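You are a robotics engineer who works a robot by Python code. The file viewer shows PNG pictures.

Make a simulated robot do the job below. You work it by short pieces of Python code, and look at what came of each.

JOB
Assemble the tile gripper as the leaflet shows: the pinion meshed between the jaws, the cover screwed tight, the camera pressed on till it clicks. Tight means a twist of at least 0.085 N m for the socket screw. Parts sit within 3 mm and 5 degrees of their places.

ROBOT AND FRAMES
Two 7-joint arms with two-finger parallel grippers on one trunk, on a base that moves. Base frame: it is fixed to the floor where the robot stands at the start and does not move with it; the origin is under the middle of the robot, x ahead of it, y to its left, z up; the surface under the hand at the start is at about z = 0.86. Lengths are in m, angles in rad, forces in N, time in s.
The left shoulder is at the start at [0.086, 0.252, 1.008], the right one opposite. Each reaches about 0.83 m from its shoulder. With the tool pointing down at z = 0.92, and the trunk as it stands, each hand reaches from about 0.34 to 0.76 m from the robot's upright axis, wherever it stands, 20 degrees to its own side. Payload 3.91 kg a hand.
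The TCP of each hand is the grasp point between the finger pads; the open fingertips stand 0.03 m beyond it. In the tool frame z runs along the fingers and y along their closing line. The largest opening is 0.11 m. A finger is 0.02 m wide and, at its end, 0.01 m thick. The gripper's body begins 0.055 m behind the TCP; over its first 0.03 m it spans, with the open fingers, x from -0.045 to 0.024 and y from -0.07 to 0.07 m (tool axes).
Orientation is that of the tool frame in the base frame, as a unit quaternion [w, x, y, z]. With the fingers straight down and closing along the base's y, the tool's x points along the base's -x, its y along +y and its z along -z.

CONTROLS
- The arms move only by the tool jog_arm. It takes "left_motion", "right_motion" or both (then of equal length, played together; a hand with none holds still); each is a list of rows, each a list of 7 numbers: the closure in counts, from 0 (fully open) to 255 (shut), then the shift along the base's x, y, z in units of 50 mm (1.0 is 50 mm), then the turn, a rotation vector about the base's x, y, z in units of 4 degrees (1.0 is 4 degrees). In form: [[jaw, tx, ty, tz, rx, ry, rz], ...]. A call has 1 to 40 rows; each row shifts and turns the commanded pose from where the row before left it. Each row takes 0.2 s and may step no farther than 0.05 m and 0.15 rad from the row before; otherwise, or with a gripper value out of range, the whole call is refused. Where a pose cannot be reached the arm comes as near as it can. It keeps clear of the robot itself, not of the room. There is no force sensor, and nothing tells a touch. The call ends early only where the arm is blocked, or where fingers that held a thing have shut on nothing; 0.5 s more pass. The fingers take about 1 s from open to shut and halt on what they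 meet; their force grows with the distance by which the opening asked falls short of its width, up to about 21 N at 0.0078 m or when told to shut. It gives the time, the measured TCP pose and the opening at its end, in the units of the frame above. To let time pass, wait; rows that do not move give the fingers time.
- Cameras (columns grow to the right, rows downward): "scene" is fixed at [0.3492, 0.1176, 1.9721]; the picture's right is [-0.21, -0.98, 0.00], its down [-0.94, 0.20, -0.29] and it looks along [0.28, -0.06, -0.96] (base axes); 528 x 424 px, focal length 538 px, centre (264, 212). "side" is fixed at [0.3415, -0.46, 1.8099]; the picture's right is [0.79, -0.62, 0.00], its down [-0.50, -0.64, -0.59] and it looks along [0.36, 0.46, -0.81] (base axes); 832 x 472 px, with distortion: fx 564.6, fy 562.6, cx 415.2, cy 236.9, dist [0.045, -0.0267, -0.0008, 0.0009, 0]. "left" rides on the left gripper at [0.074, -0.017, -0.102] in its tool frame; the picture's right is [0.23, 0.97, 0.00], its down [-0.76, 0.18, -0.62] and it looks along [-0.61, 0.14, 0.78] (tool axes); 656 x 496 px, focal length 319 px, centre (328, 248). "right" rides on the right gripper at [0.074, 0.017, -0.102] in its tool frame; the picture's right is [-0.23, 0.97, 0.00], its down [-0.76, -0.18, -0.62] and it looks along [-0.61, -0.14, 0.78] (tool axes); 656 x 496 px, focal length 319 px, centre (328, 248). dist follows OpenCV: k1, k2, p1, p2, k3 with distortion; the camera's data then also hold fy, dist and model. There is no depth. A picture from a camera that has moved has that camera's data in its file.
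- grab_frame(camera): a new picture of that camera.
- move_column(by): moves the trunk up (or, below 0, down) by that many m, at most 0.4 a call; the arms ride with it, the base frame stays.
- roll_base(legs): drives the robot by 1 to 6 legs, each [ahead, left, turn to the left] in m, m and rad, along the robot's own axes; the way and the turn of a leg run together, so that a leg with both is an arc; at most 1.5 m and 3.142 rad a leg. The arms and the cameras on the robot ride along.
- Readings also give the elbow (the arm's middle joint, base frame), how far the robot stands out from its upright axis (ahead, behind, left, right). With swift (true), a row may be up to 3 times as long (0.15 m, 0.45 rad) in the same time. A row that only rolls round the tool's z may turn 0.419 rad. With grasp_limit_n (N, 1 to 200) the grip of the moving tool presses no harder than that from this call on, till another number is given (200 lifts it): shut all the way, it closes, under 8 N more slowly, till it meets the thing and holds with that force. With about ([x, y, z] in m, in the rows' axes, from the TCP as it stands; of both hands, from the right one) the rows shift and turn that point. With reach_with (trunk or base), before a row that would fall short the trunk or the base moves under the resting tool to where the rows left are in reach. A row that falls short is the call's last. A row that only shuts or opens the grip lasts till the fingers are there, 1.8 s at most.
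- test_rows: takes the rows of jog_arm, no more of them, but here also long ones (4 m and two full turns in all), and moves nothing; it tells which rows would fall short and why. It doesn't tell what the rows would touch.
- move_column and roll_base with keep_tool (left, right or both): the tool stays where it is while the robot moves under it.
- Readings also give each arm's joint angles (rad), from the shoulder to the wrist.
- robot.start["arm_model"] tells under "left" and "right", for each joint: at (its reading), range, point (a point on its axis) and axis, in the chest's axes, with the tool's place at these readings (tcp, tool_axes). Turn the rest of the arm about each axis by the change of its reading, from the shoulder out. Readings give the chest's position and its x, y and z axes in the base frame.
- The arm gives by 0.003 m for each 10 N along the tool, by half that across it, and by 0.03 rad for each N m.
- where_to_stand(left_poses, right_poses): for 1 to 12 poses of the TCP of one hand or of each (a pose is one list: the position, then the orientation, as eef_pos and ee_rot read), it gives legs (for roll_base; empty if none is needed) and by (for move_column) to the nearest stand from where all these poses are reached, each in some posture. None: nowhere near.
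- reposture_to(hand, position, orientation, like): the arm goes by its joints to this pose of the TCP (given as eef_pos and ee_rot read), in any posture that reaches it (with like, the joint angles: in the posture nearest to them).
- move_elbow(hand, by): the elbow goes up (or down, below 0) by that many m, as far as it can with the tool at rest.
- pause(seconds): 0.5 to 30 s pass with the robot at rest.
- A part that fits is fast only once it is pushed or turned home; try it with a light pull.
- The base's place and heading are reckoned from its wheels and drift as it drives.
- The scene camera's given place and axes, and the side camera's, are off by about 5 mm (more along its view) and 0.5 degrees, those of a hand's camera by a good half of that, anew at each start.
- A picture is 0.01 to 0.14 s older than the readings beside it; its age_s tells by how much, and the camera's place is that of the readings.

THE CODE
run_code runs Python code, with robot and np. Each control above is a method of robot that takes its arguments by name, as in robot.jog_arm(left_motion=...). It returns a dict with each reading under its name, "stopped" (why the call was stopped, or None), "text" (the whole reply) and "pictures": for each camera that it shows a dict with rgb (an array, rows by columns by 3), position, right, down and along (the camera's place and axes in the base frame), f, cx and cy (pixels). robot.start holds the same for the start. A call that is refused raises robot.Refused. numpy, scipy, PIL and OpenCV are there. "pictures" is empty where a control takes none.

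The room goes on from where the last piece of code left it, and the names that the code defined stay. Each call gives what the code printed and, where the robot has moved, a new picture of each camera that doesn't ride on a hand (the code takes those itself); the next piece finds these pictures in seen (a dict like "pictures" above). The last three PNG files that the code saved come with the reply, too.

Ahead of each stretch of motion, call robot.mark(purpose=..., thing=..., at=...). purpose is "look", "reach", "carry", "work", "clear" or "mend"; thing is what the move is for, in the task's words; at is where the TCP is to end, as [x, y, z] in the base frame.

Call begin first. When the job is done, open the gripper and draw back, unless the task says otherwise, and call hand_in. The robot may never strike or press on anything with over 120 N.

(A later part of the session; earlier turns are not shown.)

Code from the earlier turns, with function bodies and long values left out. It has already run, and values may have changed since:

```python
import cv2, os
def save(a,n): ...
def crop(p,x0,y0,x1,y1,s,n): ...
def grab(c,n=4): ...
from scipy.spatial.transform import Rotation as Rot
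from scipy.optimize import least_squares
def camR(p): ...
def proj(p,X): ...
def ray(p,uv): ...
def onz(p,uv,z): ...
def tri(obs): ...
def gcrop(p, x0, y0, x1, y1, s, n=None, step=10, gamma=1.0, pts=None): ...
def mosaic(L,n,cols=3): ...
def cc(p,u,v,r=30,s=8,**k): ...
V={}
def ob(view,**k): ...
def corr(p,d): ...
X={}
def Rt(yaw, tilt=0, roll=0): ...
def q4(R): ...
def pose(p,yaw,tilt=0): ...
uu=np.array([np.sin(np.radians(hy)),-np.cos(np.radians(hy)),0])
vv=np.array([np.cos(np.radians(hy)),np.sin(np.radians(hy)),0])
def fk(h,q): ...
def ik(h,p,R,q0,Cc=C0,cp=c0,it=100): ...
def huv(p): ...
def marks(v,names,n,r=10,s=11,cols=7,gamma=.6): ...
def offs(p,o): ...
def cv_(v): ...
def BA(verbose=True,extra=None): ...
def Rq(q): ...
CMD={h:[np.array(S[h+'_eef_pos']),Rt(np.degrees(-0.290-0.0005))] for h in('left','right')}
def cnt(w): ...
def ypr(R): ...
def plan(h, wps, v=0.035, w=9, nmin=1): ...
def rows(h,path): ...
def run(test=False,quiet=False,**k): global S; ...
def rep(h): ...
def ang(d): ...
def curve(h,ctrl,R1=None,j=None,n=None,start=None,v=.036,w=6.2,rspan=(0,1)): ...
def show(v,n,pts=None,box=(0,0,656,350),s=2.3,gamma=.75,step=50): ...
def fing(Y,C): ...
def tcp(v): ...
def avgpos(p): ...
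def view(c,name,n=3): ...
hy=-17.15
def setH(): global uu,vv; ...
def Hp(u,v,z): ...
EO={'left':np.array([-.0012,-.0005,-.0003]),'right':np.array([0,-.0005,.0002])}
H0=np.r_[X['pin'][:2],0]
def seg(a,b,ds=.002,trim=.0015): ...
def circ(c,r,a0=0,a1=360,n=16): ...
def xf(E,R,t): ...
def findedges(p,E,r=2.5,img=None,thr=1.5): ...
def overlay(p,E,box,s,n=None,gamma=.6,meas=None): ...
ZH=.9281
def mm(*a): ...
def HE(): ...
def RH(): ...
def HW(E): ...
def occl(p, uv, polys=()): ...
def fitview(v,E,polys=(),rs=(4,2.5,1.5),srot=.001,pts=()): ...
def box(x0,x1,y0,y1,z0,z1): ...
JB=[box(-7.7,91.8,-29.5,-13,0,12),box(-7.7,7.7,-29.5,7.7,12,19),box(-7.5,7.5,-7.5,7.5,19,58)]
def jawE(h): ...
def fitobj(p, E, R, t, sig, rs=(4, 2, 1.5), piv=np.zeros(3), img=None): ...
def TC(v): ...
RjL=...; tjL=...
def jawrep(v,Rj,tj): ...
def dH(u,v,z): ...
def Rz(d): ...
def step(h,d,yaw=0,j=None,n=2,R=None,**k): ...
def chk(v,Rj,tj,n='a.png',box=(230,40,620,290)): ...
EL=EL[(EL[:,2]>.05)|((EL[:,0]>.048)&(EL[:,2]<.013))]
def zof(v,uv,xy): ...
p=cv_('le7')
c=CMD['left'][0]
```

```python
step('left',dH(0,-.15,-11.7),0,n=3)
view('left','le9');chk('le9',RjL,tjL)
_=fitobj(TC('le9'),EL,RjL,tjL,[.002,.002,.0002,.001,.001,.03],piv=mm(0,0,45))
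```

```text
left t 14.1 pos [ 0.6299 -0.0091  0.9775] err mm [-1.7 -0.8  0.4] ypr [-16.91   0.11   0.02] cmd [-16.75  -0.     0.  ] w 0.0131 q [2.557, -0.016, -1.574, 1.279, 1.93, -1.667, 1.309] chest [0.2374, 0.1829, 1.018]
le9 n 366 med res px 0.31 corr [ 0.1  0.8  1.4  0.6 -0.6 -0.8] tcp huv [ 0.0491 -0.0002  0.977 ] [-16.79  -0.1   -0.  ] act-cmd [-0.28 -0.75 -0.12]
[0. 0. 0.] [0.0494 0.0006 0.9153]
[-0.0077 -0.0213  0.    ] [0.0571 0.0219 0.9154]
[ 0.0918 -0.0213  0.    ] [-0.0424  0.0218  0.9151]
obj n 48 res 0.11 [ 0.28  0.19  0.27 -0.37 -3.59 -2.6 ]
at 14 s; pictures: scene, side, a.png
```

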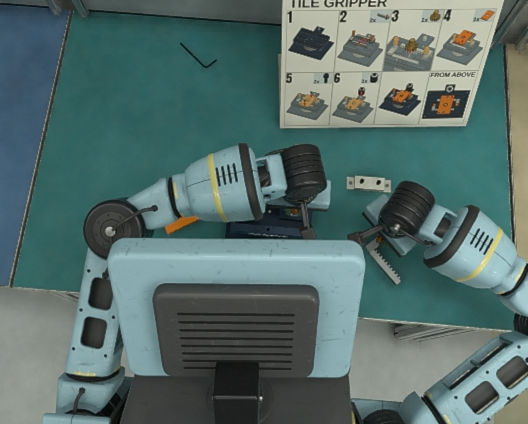

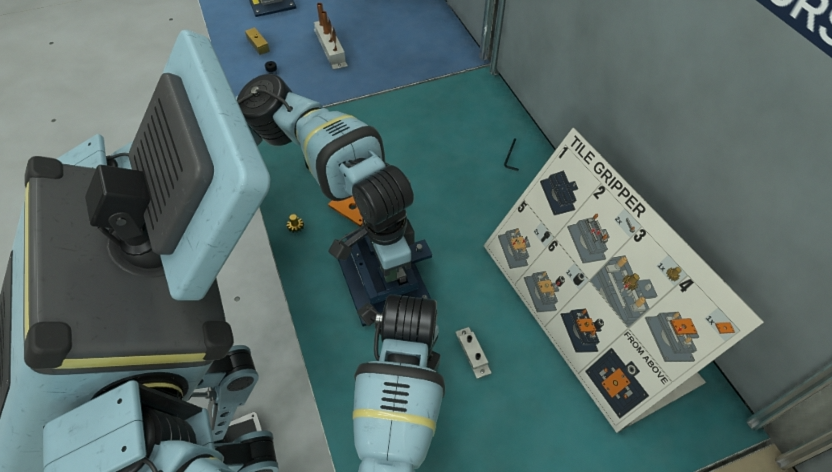

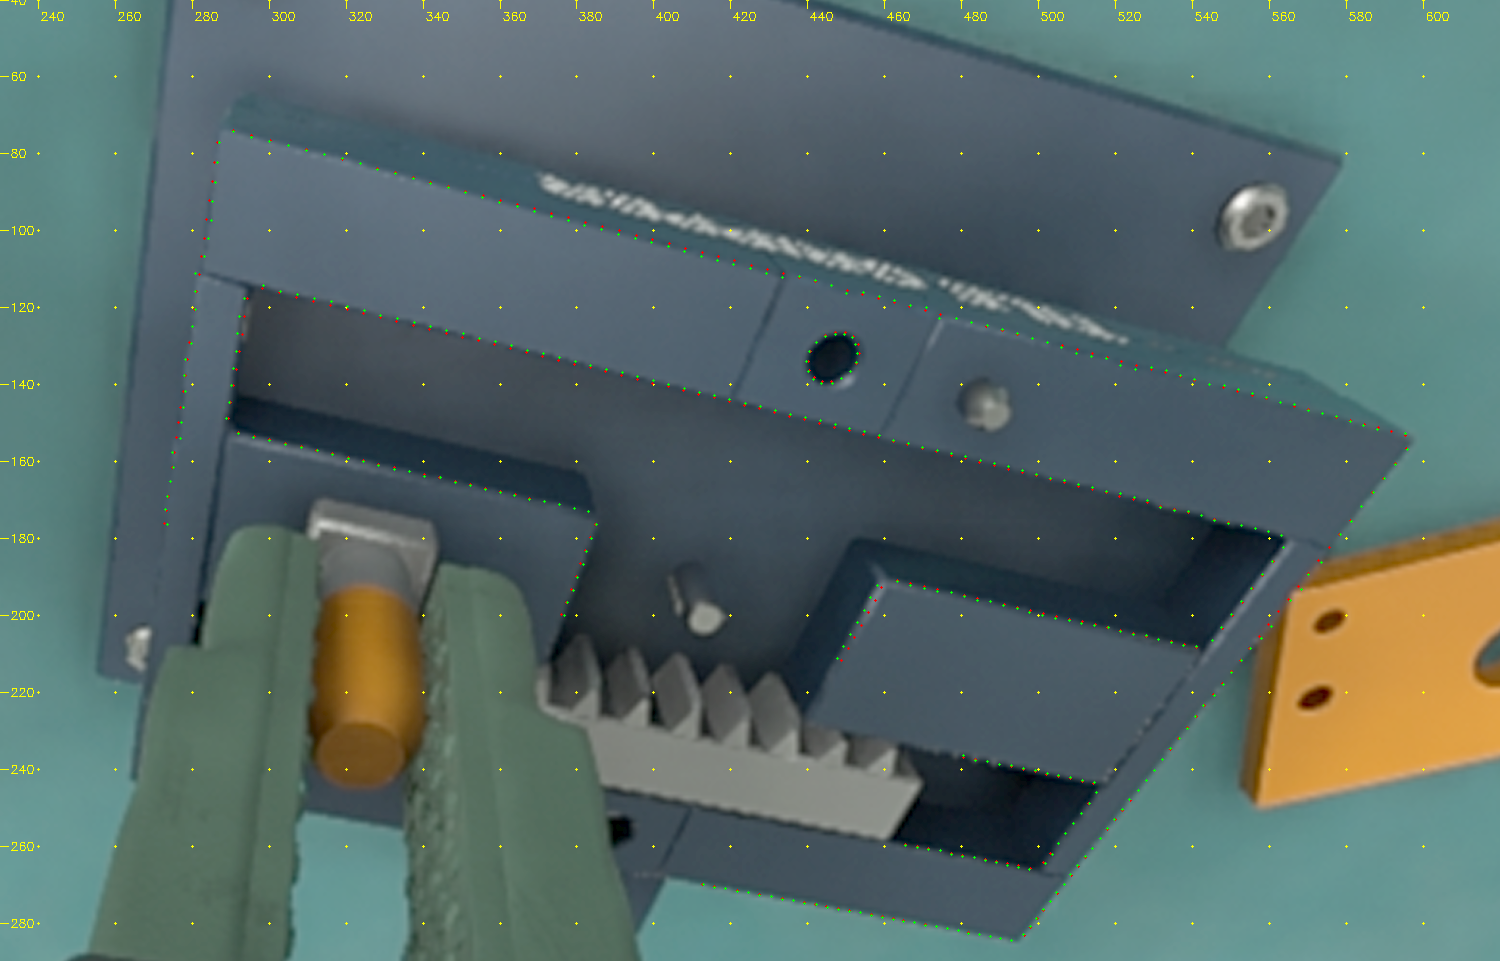

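```python
p9,R9=tcp('le9');PLACED=[R9.apply(RjL.apply(b)+tjL)+p9 for b in JB]
c=CMD['left'][0];g=Hp(-.24,-.11,1.0)
robot.mark(purpose='clear',thing='jaw',at=g.tolist())
pl=plan('left',[(None,None,cnt(.04),1)])
pl+=curve('left',[c+[0,0,.09],c+[0,0,.09],Hp(-.2,-.09,1.06),g],Rt(hy),start=pl[-1],n=12)
for a in pl:print(huv(a[0]),end=' ')
run(left=pl);view('left','le10')
c=CMD['right'][0];g=Hp(-.049,-.0005,1.003)-EO['right']
pr=curve('right',[c+[0,0,.17],Hp(.19,-.03,1.10),g+[0,0,.10],g+[0,0,.06],g],Rt(hy),n=15)
for a in pr:print(huv(a[0]),ypr(a[1])[0])
run(test=True,right=pr)
show('le10','a.png',list(X.values()))
```

```text
[ 0.0483 -0.0002  0.9771] [ 0.0482 -0.0002  0.994 ] [ 0.0457 -0.0011  1.0185] [ 0.0294 -0.007   1.0431] [-0.0024 -0.0187  1.0535] [-0.0386 -0.032   1.0555] [-0.0763 -0.046   1.0535] [-0.1138 -0.06    1.0489] [-0.1495 -0.0735  1.0421] [-0.1817 -0.0859  1.0335] [-0.2088 -0.0966  1.0232] [-0.2288 -0.1049  1.0115] [-0.24 -0.11  1.  ] left t 17.6 pos [0.6104 0.2991 0.9989] err mm [-1.3 -0.4 -1.1] ypr [-17.25   0.02  -0.11] cmd [-17.15  -0.     0.  ] w 0.0399 q [2.639, 0.918, -1.475, 2.149, 2.058, -1.787, 1.288] chest [0.2374, 0.1828, 1.0182]
[ 0.2301 -0.0294  0.9358] -62.59
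[ 0.2292 -0.0293  0.9569] -60.32
[ 0.2264 -0.0292  0.983 ] -57.5
[ 0.2189 -0.0288  1.0125] -54.23
[ 0.2024 -0.0276  1.0417] -50.61
[ 0.1747 -0.0251  1.0643] -46.74
[ 0.14   -0.0217  1.0777] -42.71
[ 0.1028 -0.0179  1.0839] -38.64
[ 0.0656 -0.0139  1.0848] -34.61
[ 0.0299 -0.0099  1.0812] -30.74
[-0.0025 -0.0062  1.073 ] -27.12
[-0.0292 -0.0031  1.0589] -23.85
[-0.045  -0.0012  1.0384] -21.03
[-0.0492 -0.0007  1.0178] -18.76
[-0.0495 -0.0006  1.0028] -17.15
every row is in reach
at 18 s; pictures: scene, side, a.png
```

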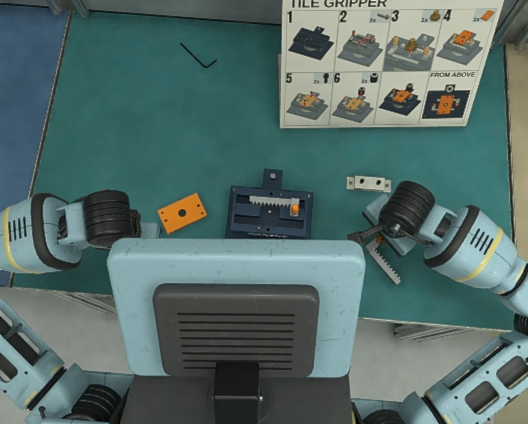

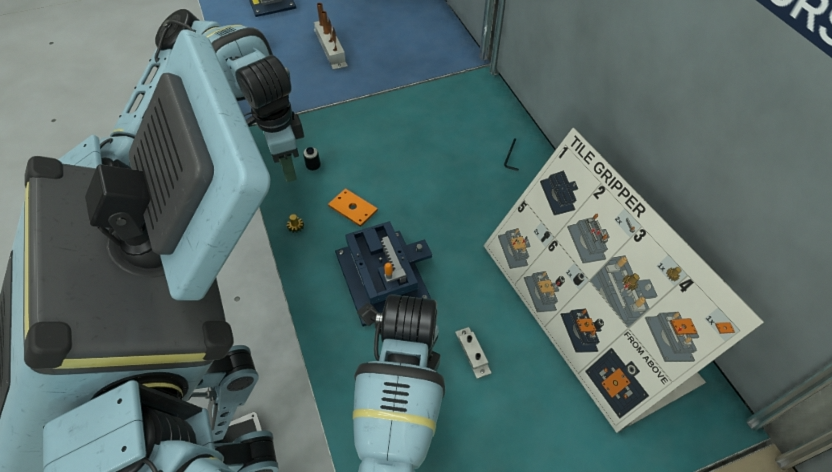

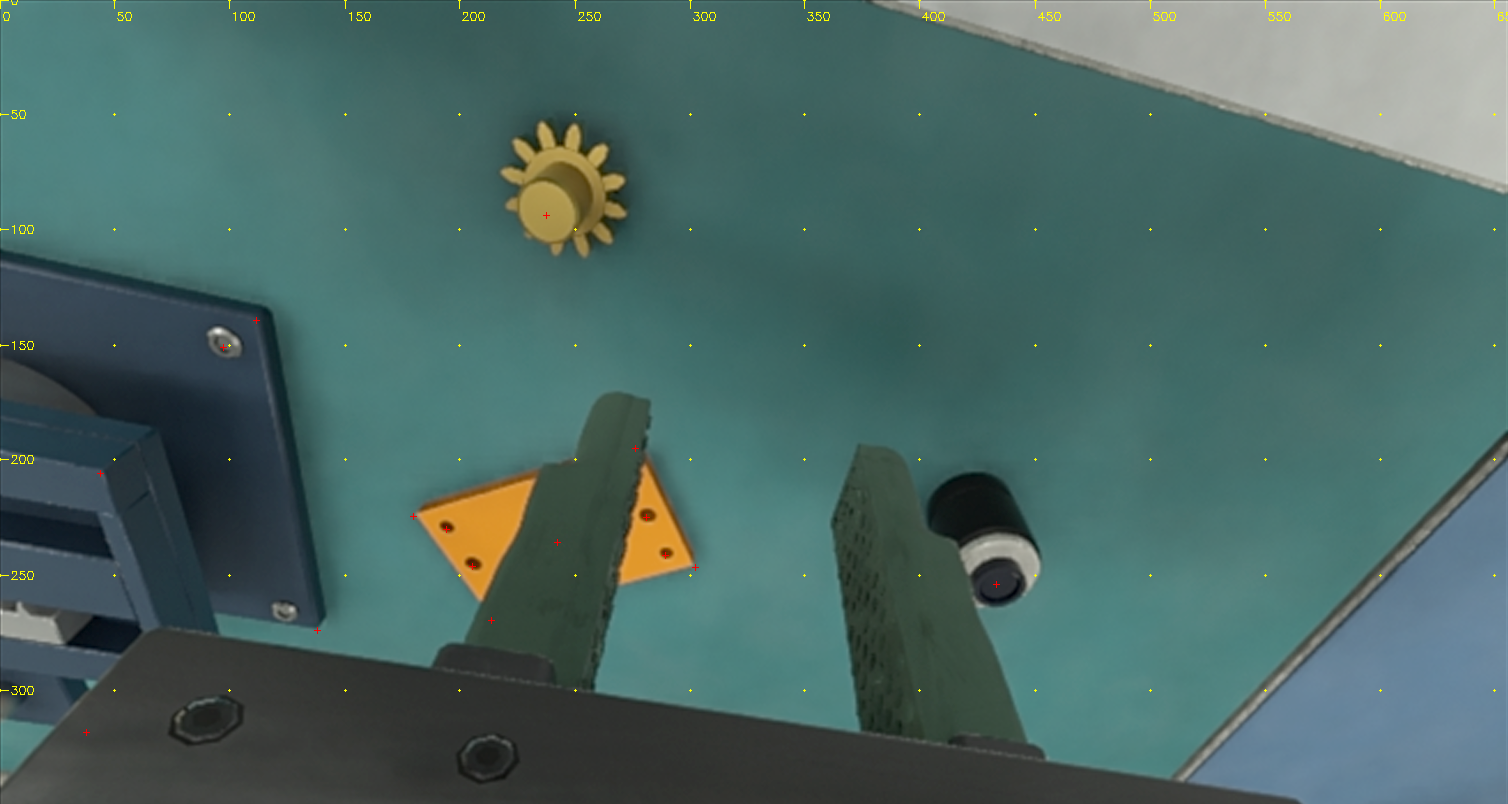

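```python
c=CMD['right'][0];g=Hp(-.049,.0005,0.998)-EO['right']
pr=curve('right',[c+[0,0,.13],Hp(.18,-.03,1.06),g+[0,0,.085],g+[0,0,.06],g],Rt(hy),n=14)
print([huv(a[0]).tolist() for a in pr])
robot.mark(purpose='carry',thing='jaw',at=Hp(-.049,0,.976).tolist())
run(right=pr);view('right','ri5')
p3,R3=tcp('ri3');Rj=R3.inv()*Rot.from_euler('z',ang(X['jRa']-X['jRc']),degrees=True);tj=R3.inv().apply(X['jRT']-[0,0,.0578]-p3)
ER=jawE('right')
for v in('ri4','ri5'): RjR,tjR,m=fitobj(TC(v),ER,Rj,tj,[.002,.002,.0002,.001,.001,.03],piv=mm(0,0,45))
overlay(TC('ri5'),xf(ER,RjR,tjR),(120,95,360,250),6.3,'b.png',meas=m)
def HE():
    L=[]
    for s in(1,-1):
        L+=[seg(mm(-75.6,45.5*s,0),mm(75.6,45.5*s,0)),seg(mm(75.6*s,-45.5,0),mm(75.6*s,45.5,0)),seg(mm(-69.6,30.35*s,0),mm(69.6,30.35*s,0)),seg(mm(20.3*s,-12.3,0),mm(20.3*s,12.3,0)),circ(mm(0,38*s,0),.003)]
        for t in(1,-1): L+=[seg(mm(20.5*s,12.3*t,0),mm(69.6*s,12.3*t,0)),seg(mm(69.6*s,12.4*t,0),mm(69.6*s,30.1*t,0))]
    return np.vstack(L)
chk('ri5',RjR,tjR,box=(30,40,420,290))
```

```text
[[0.2299, -0.0294, 0.9358], [0.228, -0.0293, 0.957], [0.2216, -0.029, 0.9828], [0.206, -0.0279, 1.0092], [0.1798, -0.0257, 1.0305], [0.1469, -0.0225, 1.0449], [0.1111, -0.0188, 1.054], [0.0745, -0.0147, 1.0591], [0.0387, -0.0105, 1.0606], [0.0051, -0.0065, 1.0583], [-0.0244, -0.0028, 1.0504], [-0.044, -0.0004, 1.0333], [-0.0492, 0.0003, 1.0128], [-0.0495, 0.0004, 0.9978]]
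right t 20.9 pos [0.6607 0.0845 0.9977] err mm [-0.2 -0.4 -0.1] ypr [-17.25   0.11   0.02] cmd [-17.15  -0.     0.  ] w 0.0131 q [2.532, 0.103, -1.485, 1.377, -1.255, 1.751, -1.815] chest [0.2375, 0.1829, 1.0183]
obj n 88 res 0.3 [ 0.76  1.01  0.13 -0.75 -0.86  6.11]
obj n 85 res 0.18 [ 0.34  0.44  1.02 -0.52 -0.37  2.53]
ri5 n 275 med res px 0.2 corr [-0.9  0.1  0.3 -0.3  0.7 -0.8] tcp huv [-0.0481  0.0006  0.9977] [-17.2    0.16  -0.07] act-cmd [-0.2  -1.35 -0.06]
[0. 0. 0.] [-0.0484 -0.0002  0.9387]
[-0.0077 -0.0213  0.    ] [-0.0561 -0.0215  0.9385]
[ 0.0918 -0.0213  0.    ] [ 0.0434 -0.0216  0.9385]
at 21 s; pictures: scene, side, b.png, a.png
```

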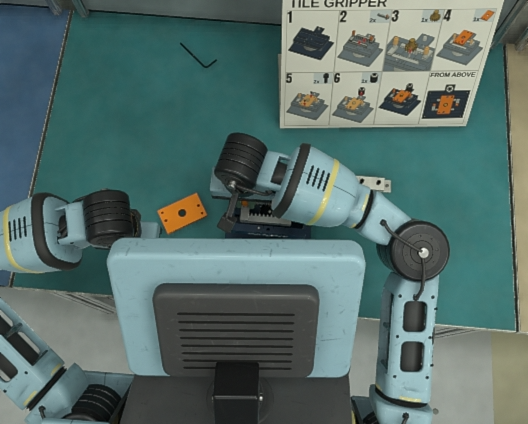

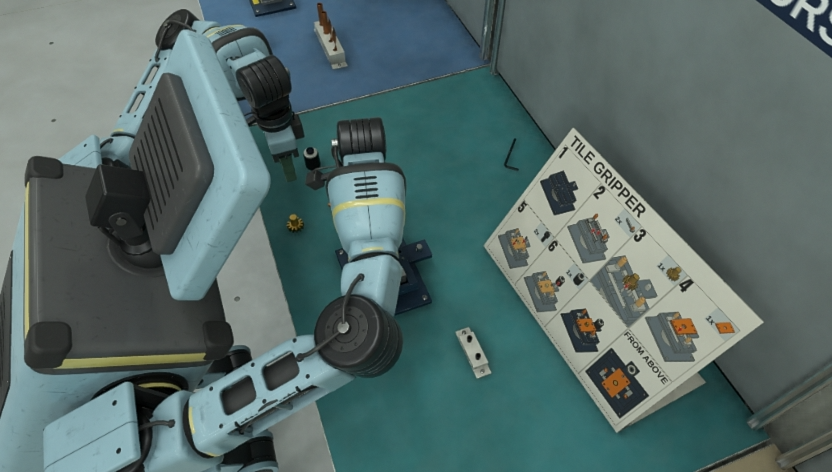

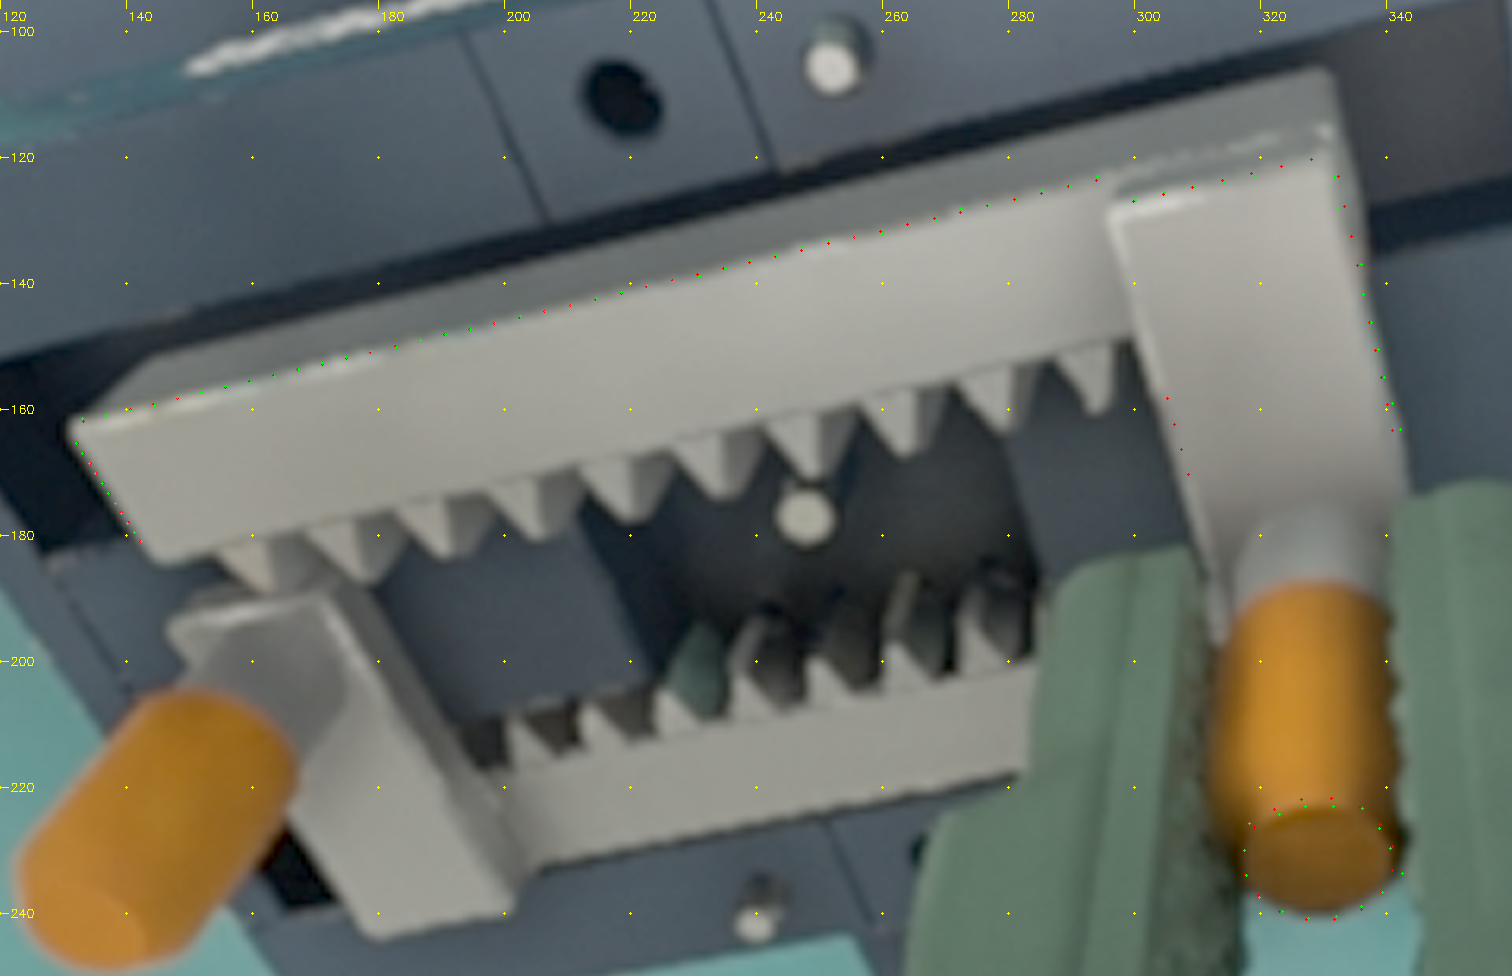

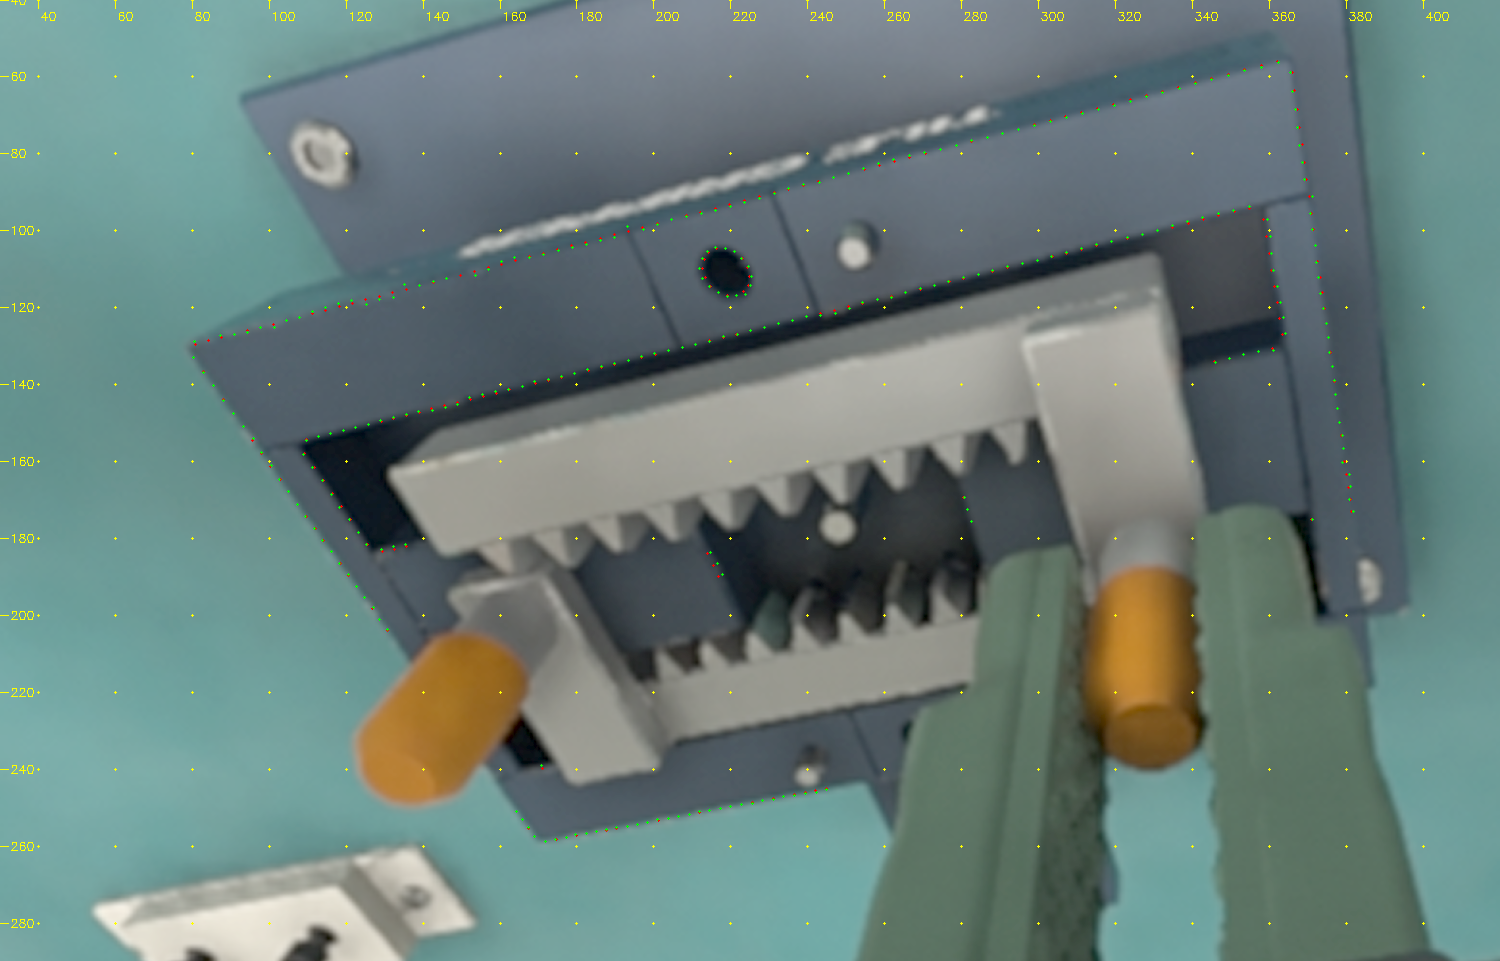

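```python
RjR,tjR,m=fitobj(TC('ri4'),ER,Rj,tj,[.002,.002,.00002,.001,.001,.03],piv=mm(0,0,45));jawrep('ri5',RjR,tjR)
step('right',dH(-.9,-.2,-6.5),0,n=2)
view('right','ri6');chk('ri6',RjR,tjR,box=(90,80,380,230))
def gap(v):
    p,R=tcp(v);c=cv_(v)
    for x0,x1 in((-5,20),(20,50),(50,90)):
        E=xf(xf(seg(mm(x0,-29.5,-2.3),mm(x1,-29.5,-2.3),.001),RjR,tjR),R,p)
        m,nn,ok,g=findedges(c,E,1.5);z=E[:,2].mean()
        print(round(z,4),np.round(np.median([(onz(c,q,z)-H0)@vv for q in m[ok]])*1e3,2),end='; ')
    print()
gap('ri5');gap('ri6')
```

```text
obj n 89 res 0.3 [ 0.79  1.05  0.   -1.   -1.22  5.94]
[0. 0. 0.] [-0.0479  0.0004  0.9377]
[-0.0077 -0.0213  0.    ] [-0.0555 -0.0209  0.9375]
[ 0.0918 -0.0213  0.    ] [ 0.044  -0.0207  0.9376]
right t 21.7 pos [0.6599 0.0841 0.9911] err mm [-1.1 -1.8 -0.2] ypr [-17.25   0.13  -0.1 ] cmd [-17.15  -0.     0.  ] w 0.0131 q [2.522, 0.105, -1.491, 1.389, -1.262, 1.742, -1.808] chest [0.2374, 0.1829, 1.0183]
ri6 n 243 med res px 0.29 corr [-0.7 -0.1  0.  -0.6  0.1 -1.8] tcp huv [-0.0486  0.0002  0.9912] [-17.19   0.15  -0.15] act-cmd [-0.47 -1.76 -0.08]
[0. 0. 0.] [-0.0482  0.      0.9312]
[-0.0077 -0.0213  0.    ] [-0.0559 -0.0213  0.931 ]
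[ 0.0918 -0.0213  0.    ] [ 0.0436 -0.021   0.9312]
0.9351 -29.64; 0.9352 -29.53; 0.9352 -29.3; 
0.9286 -29.83; 0.9287 -29.73; 0.9288 -29.6;
at 22 s; pictures: scene, side, a.png
```

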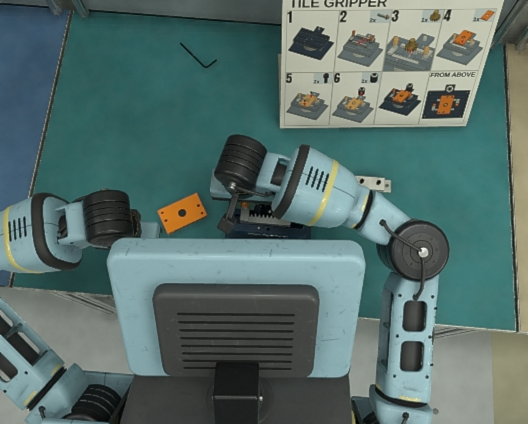

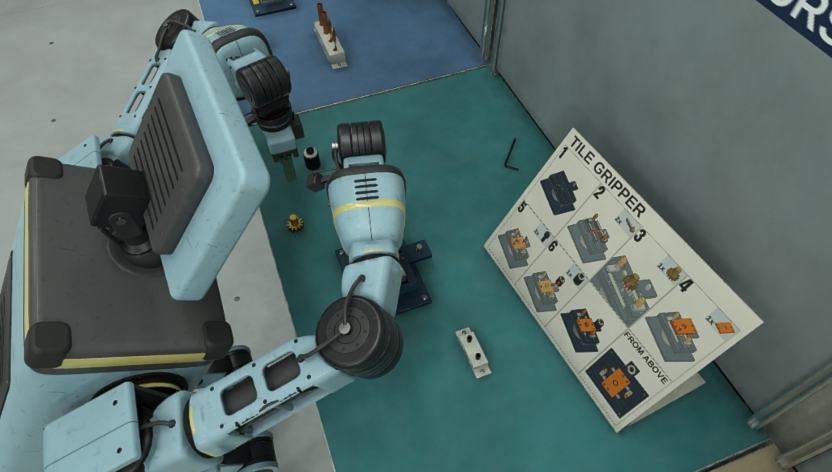

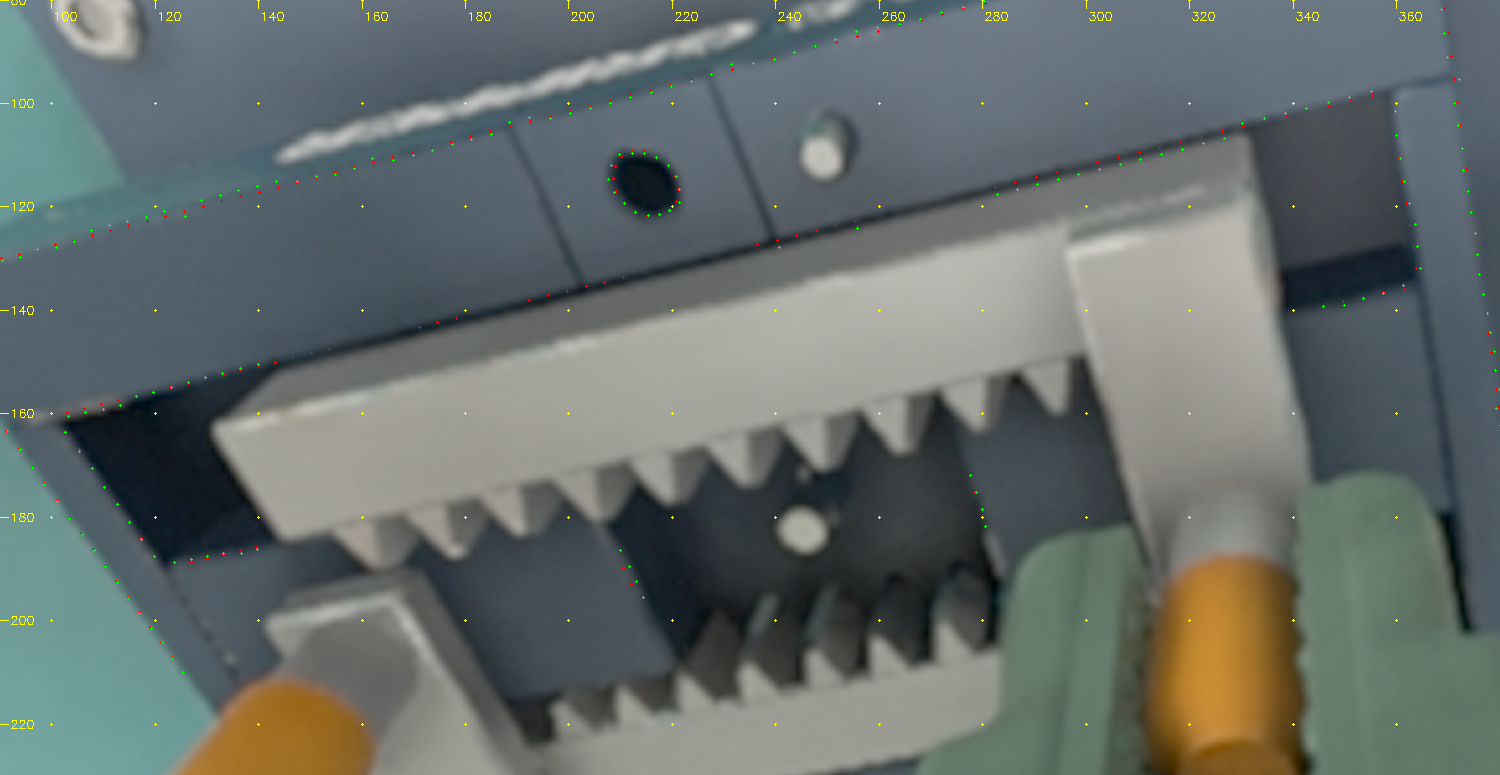

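```python
step('right',dH(-.8,-.1,-4),-.15,n=2)
view('right','ri7');chk('ri7',RjR,tjR,box=(30,40,420,290))
if (tcp('ri7')[0]-CMD['right'][0])[2]<.001:
    step('right',dH(0,0,-11.2),0,n=3)
    view('right','ri8');chk('ri8',RjR,tjR,box=(30,40,420,290))
    _=fitobj(TC('ri8'),ER,RjR,tjR,[.002,.002,.0002,.001,.001,.03],piv=mm(0,0,45))
```

```text
right t 22.6 pos [0.662  0.0858 0.988 ] err mm [ 0.8 -0.9  0.7] ypr [-17.25   0.11   0.02] cmd [-17.3  -0.    0. ] w 0.0131 q [2.519, 0.103, -1.492, 1.391, -1.265, 1.737, -1.806] chest [0.2374, 0.1829, 1.0183]
ri7 n 230 med res px 0.29 corr [-1.2 -0.2  0.2 -0.6 -0.2  1.3] tcp huv [-0.0496  0.0003  0.9883] [-17.16   0.1   -0.09] act-cmd [-0.25 -1.62  0.97]
[0. 0. 0.] [-0.0493  0.      0.9282]
[-0.0077 -0.0213  0.    ] [-0.0569 -0.0213  0.928 ]
[ 0.0918 -0.0213  0.    ] [ 0.0426 -0.021   0.9281]
right t 23.5 pos [0.6617 0.0867 0.9761] err mm [ 0.5  0.  -0. ] ypr [-17.25   0.11   0.02] cmd [-17.3  -0.    0. ] w 0.0131 q [2.499, 0.108, -1.501, 1.408, -1.279, 1.721, -1.798] chest [0.2375, 0.1829, 1.0183]
ri8 n 235 med res px 0.26 corr [-0.6 -0.  -0.8 -0.3  0.7  1. ] tcp huv [-0.0501  0.0003  0.9769] [-17.23   0.12  -0.13] act-cmd [-0.07 -1.13  0.79]
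[0. 0. 0.] [-0.0498  0.0001  0.9168]
[-0.0077 -0.0213  0.    ] [-0.0574 -0.0212  0.9167]
[ 0.0918 -0.0213  0.    ] [ 0.0421 -0.021   0.9168]
obj n 84 res 0.17 [-0.4  -0.56  0.65 -0.15 -0.11 -1.35]
at 24 s; pictures: scene, side, a.png
```

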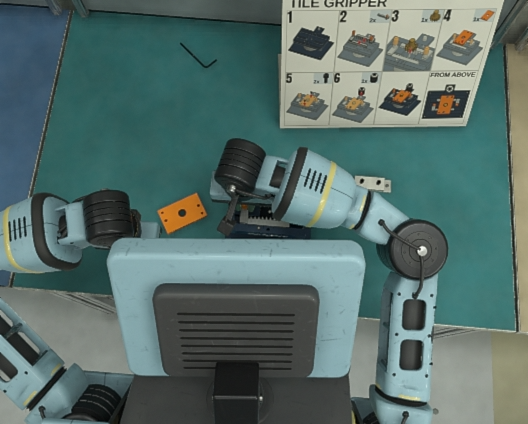

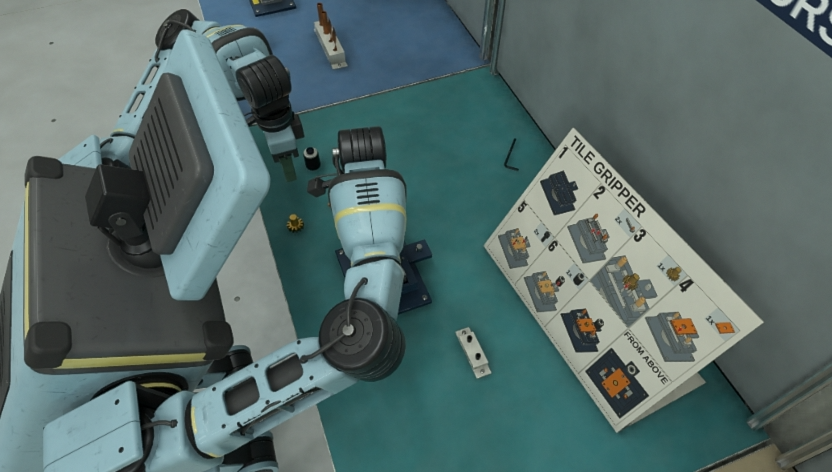

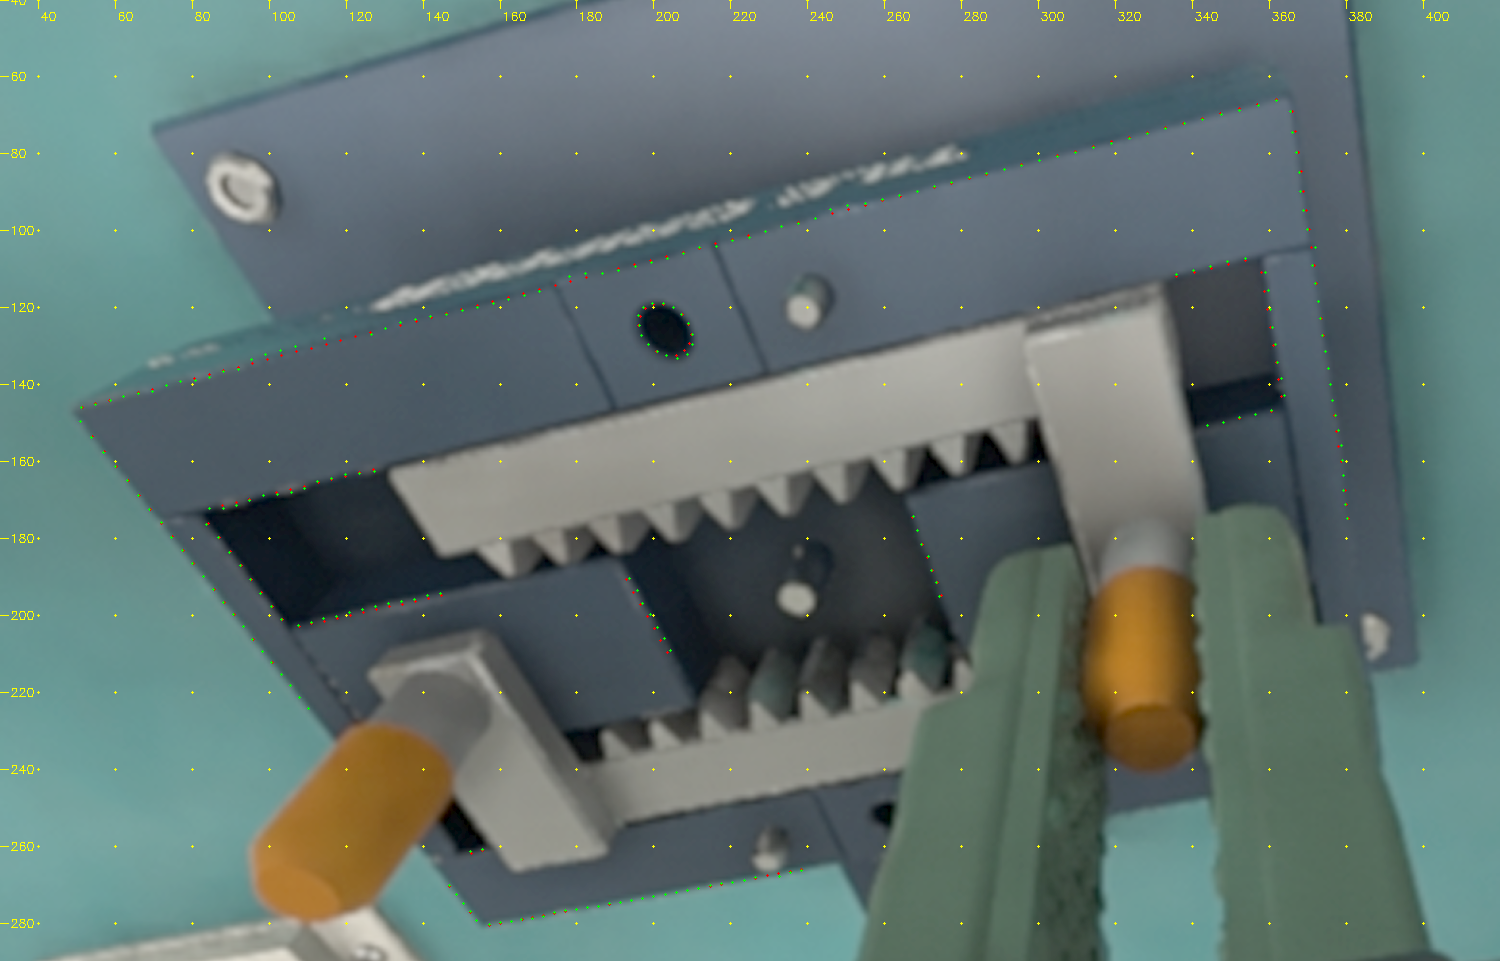

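```python
def rect(p,z,u0,u1,v0,v1,s=12,n=None,gamma=.6,org=None,ax=None,grid=5):
    org=H0 if org is None else np.array([org[0],org[1],0]);a_,b_=(uu,vv) if ax is None else ax
    U,W=np.meshgrid(u0+(np.arange(int((u1-u0)*s))+.5)/s,v1-(np.arange(int((v1-v0)*s))+.5)/s)
    Y=org+U[...,None]*a_/1e3+W[...,None]*b_/1e3+[0,0,z];q=(proj(p,Y)-.5).astype(np.float32)
    a=cv2.remap(p['rgb'],q[...,0],q[...,1],cv2.INTER_CUBIC)
    if not grid: return a
    a=np.ascontiguousarray((255*(a/255.)**gamma).astype(np.uint8))
    for x in range(int(np.ceil(u0/grid))*grid,int(u1),grid):
        cv2.putText(a,str(x),(int((x-u0)*s)-8,12),0,.4,(255,255,0),1)
        for y in range(int(np.ceil(v0/grid))*grid,int(v1),grid):
            cv2.circle(a,(int((x-u0)*s),int((v1-y)*s)),1,(255,255,0) if x and y else (255,0,0),-1)
    for y in range(int(np.ceil(v0/grid))*grid,int(v1),grid): cv2.putText(a,str(y),(2,int((v1-y)*s)+4),0,.4,(255,255,0),1)
    if n: save(a,n)
    return a
def phase(v,z,vv0,vv1,u0,u1):
    a=rect(cv_(v),z,u0,u1,vv0,vv1,10,grid=0).astype(float).mean((0,2));u=u0+(np.arange(len(a))+.5)/10
    return np.angle(((a-a.mean())*np.hanning(len(a))*np.exp(2j*np.pi*u/7.854)).sum())*7.854/2/np.pi
rect(cv_('ri8'),.9278,-62,62,-48,48,12,'a.png')
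for v in('ri5','ri6','ri8'):print(v,'far tooth at u=',phase(v,.9275,15,17,-12,36))
print('le9',phase('le9',.9275,15,17,-36,10))
for z in(.9275,.9285):print('near',phase('ri8',z,-17,-15,-38,36),phase('ri8',z,-17,-15,-38,-6),phase('ri8',z,-17,-15,4,36))
mosaic([rect(cv_(v),.8725,-22,22,-22,22,16,org=X['pinT']) for v in('le1','le10')],'b.png',2)
```

```text
ri5 far tooth at u= -3.5162216951854006
ri6 far tooth at u= -3.4139827659412996
ri8 far tooth at u= -3.5972380470758663
le9 -3.483419410697544
near 3.5820025939968922 3.377004975359478 3.8145912842268808
near 3.1076940599481278 3.0655260647427367 3.1915288317853228
at 24 s; pictures: a.png, b.png
```

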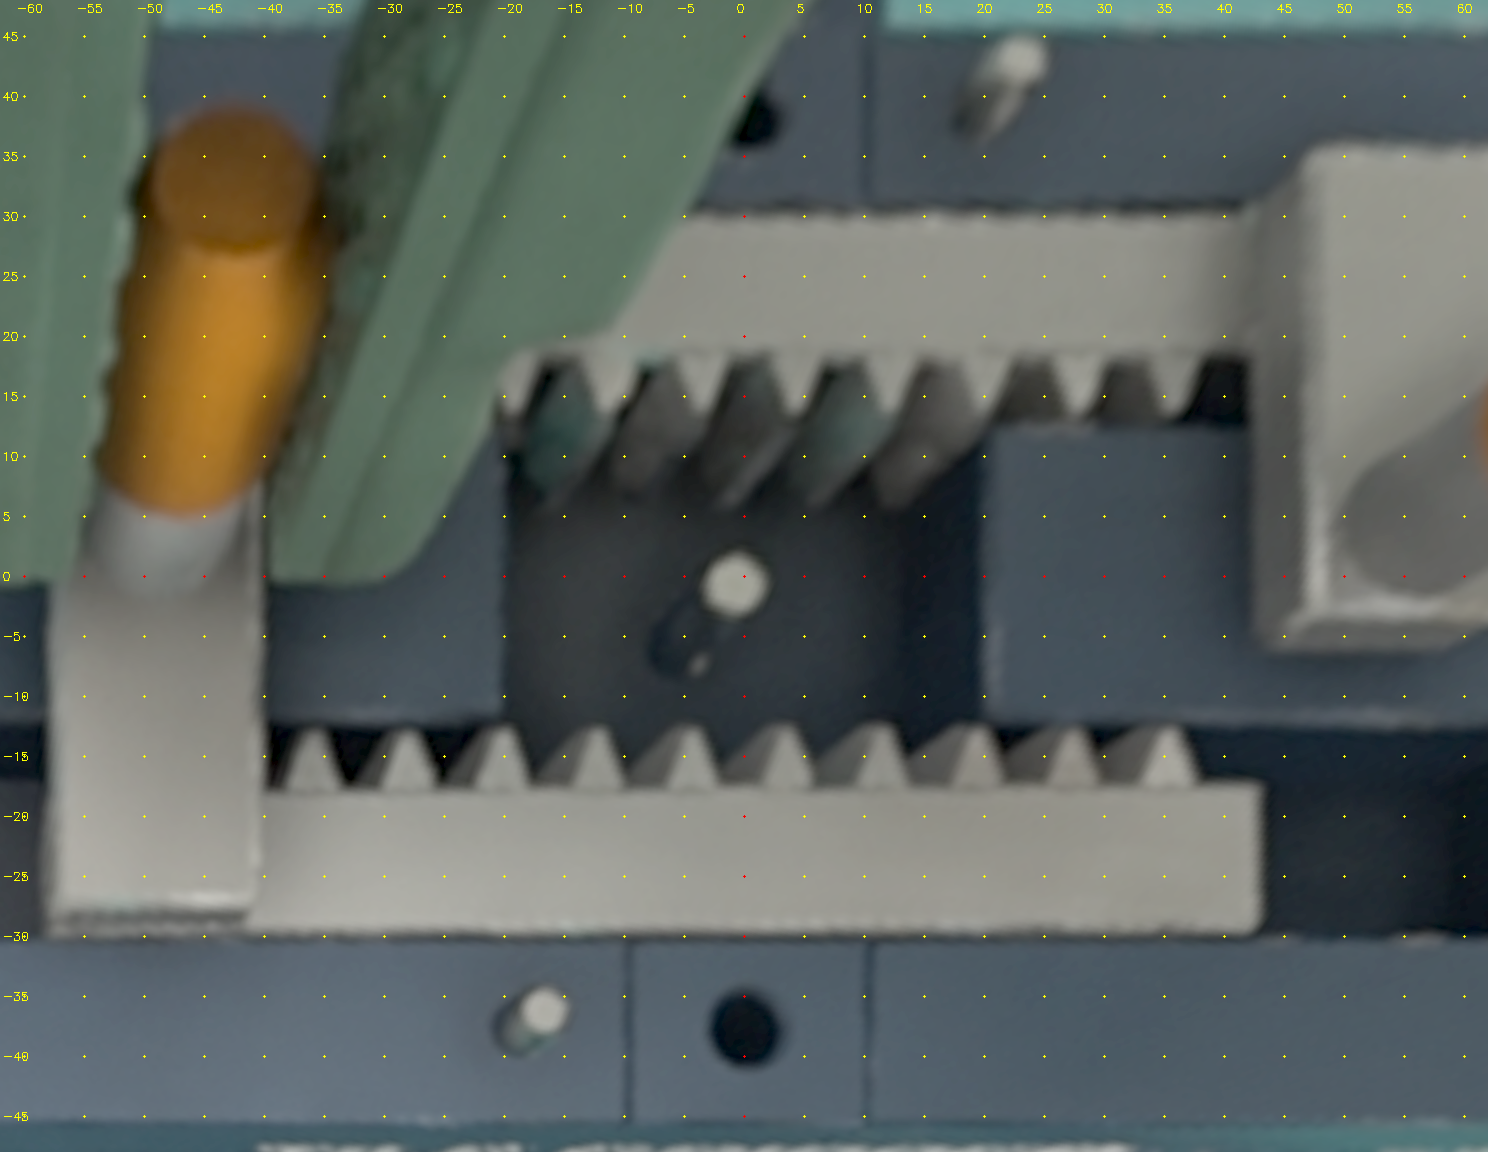

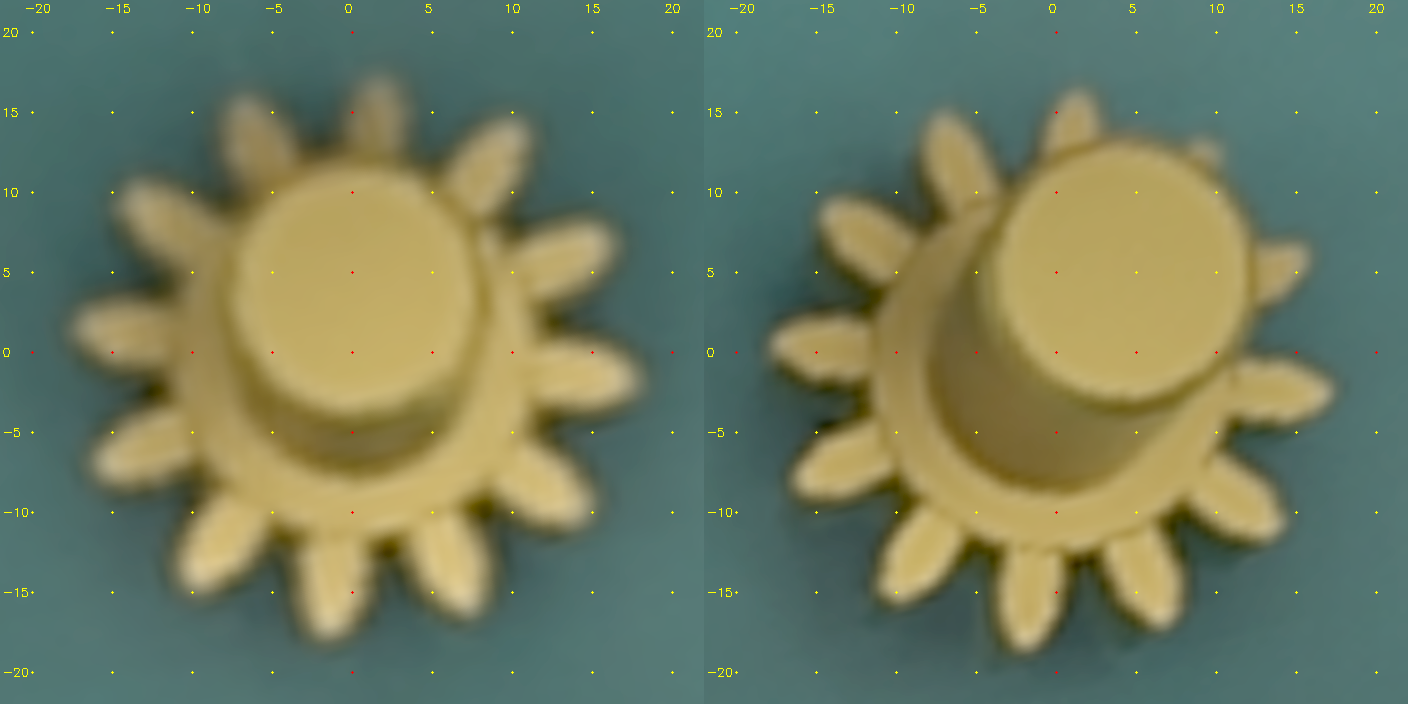

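```python
p9,R9=tcp('ri8');PLACED+=[R9.apply(RjR.apply(b)+tjR)+p9 for b in JB]
c=CMD['right'][0];g=np.r_[X['s2'][:2],.975]
robot.mark(purpose='clear',thing='jaw',at=g.tolist())
pr=plan('right',[(None,None,cnt(.036),1)])
pr+=curve('right',[c+[0,0,.08],c+[0,0,.08],g+[0,0,.09],g],Rt(hy),start=pr[-1],n=12)
print([huv(a[0]).tolist() for a in pr])
run(right=pr);view('right','ri9')
ob('le10',pinT=proj(cv_('le10'),np.r_[X['pinT'][:2],.8725]+dH(4.2,5.1,0)))
show('ri9','a.png',list(X.values()))
marks('le10',['bNL','tNL','cvS1','cvS2','cvD1','cvD2','cvA','cvE','camT','pFL'],'b.png',cols=5,s=14)
marks('ri9',['s1','s2','hb1','hb2','bFR','stud','pFR','tabR','tabL','hF'],'c.png',cols=5,s=14)
```

```text
[[-0.0512, 0.0001, 0.9761], [-0.051, 0.0001, 0.9928], [-0.047, 0.0016, 1.0168], [-0.0267, 0.0088, 1.0375], [0.0054, 0.0203, 1.0461], [0.0415, 0.0332, 1.0483], [0.079, 0.0466, 1.0468], [0.1163, 0.0599, 1.0422], [0.1517, 0.0726, 1.0347], [0.1833, 0.0839, 1.0238], [0.2086, 0.0929, 1.0092], [0.2238, 0.0983, 0.9911], [0.2275, 0.0997, 0.975]]
right t 26.9 pos [ 0.6724 -0.2094  0.9763] err mm [-1.8 -0.4  1.3] ypr [-17.25   0.11   0.02] cmd [-17.15  -0.     0.  ] w 0.0361 q [2.492, 0.646, -1.578, 1.36, -1.37, 1.792, -2.396] chest [0.2374, 0.1828, 1.0185]
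at 27 s; pictures: scene, side, a.png, b.png, c.png
```

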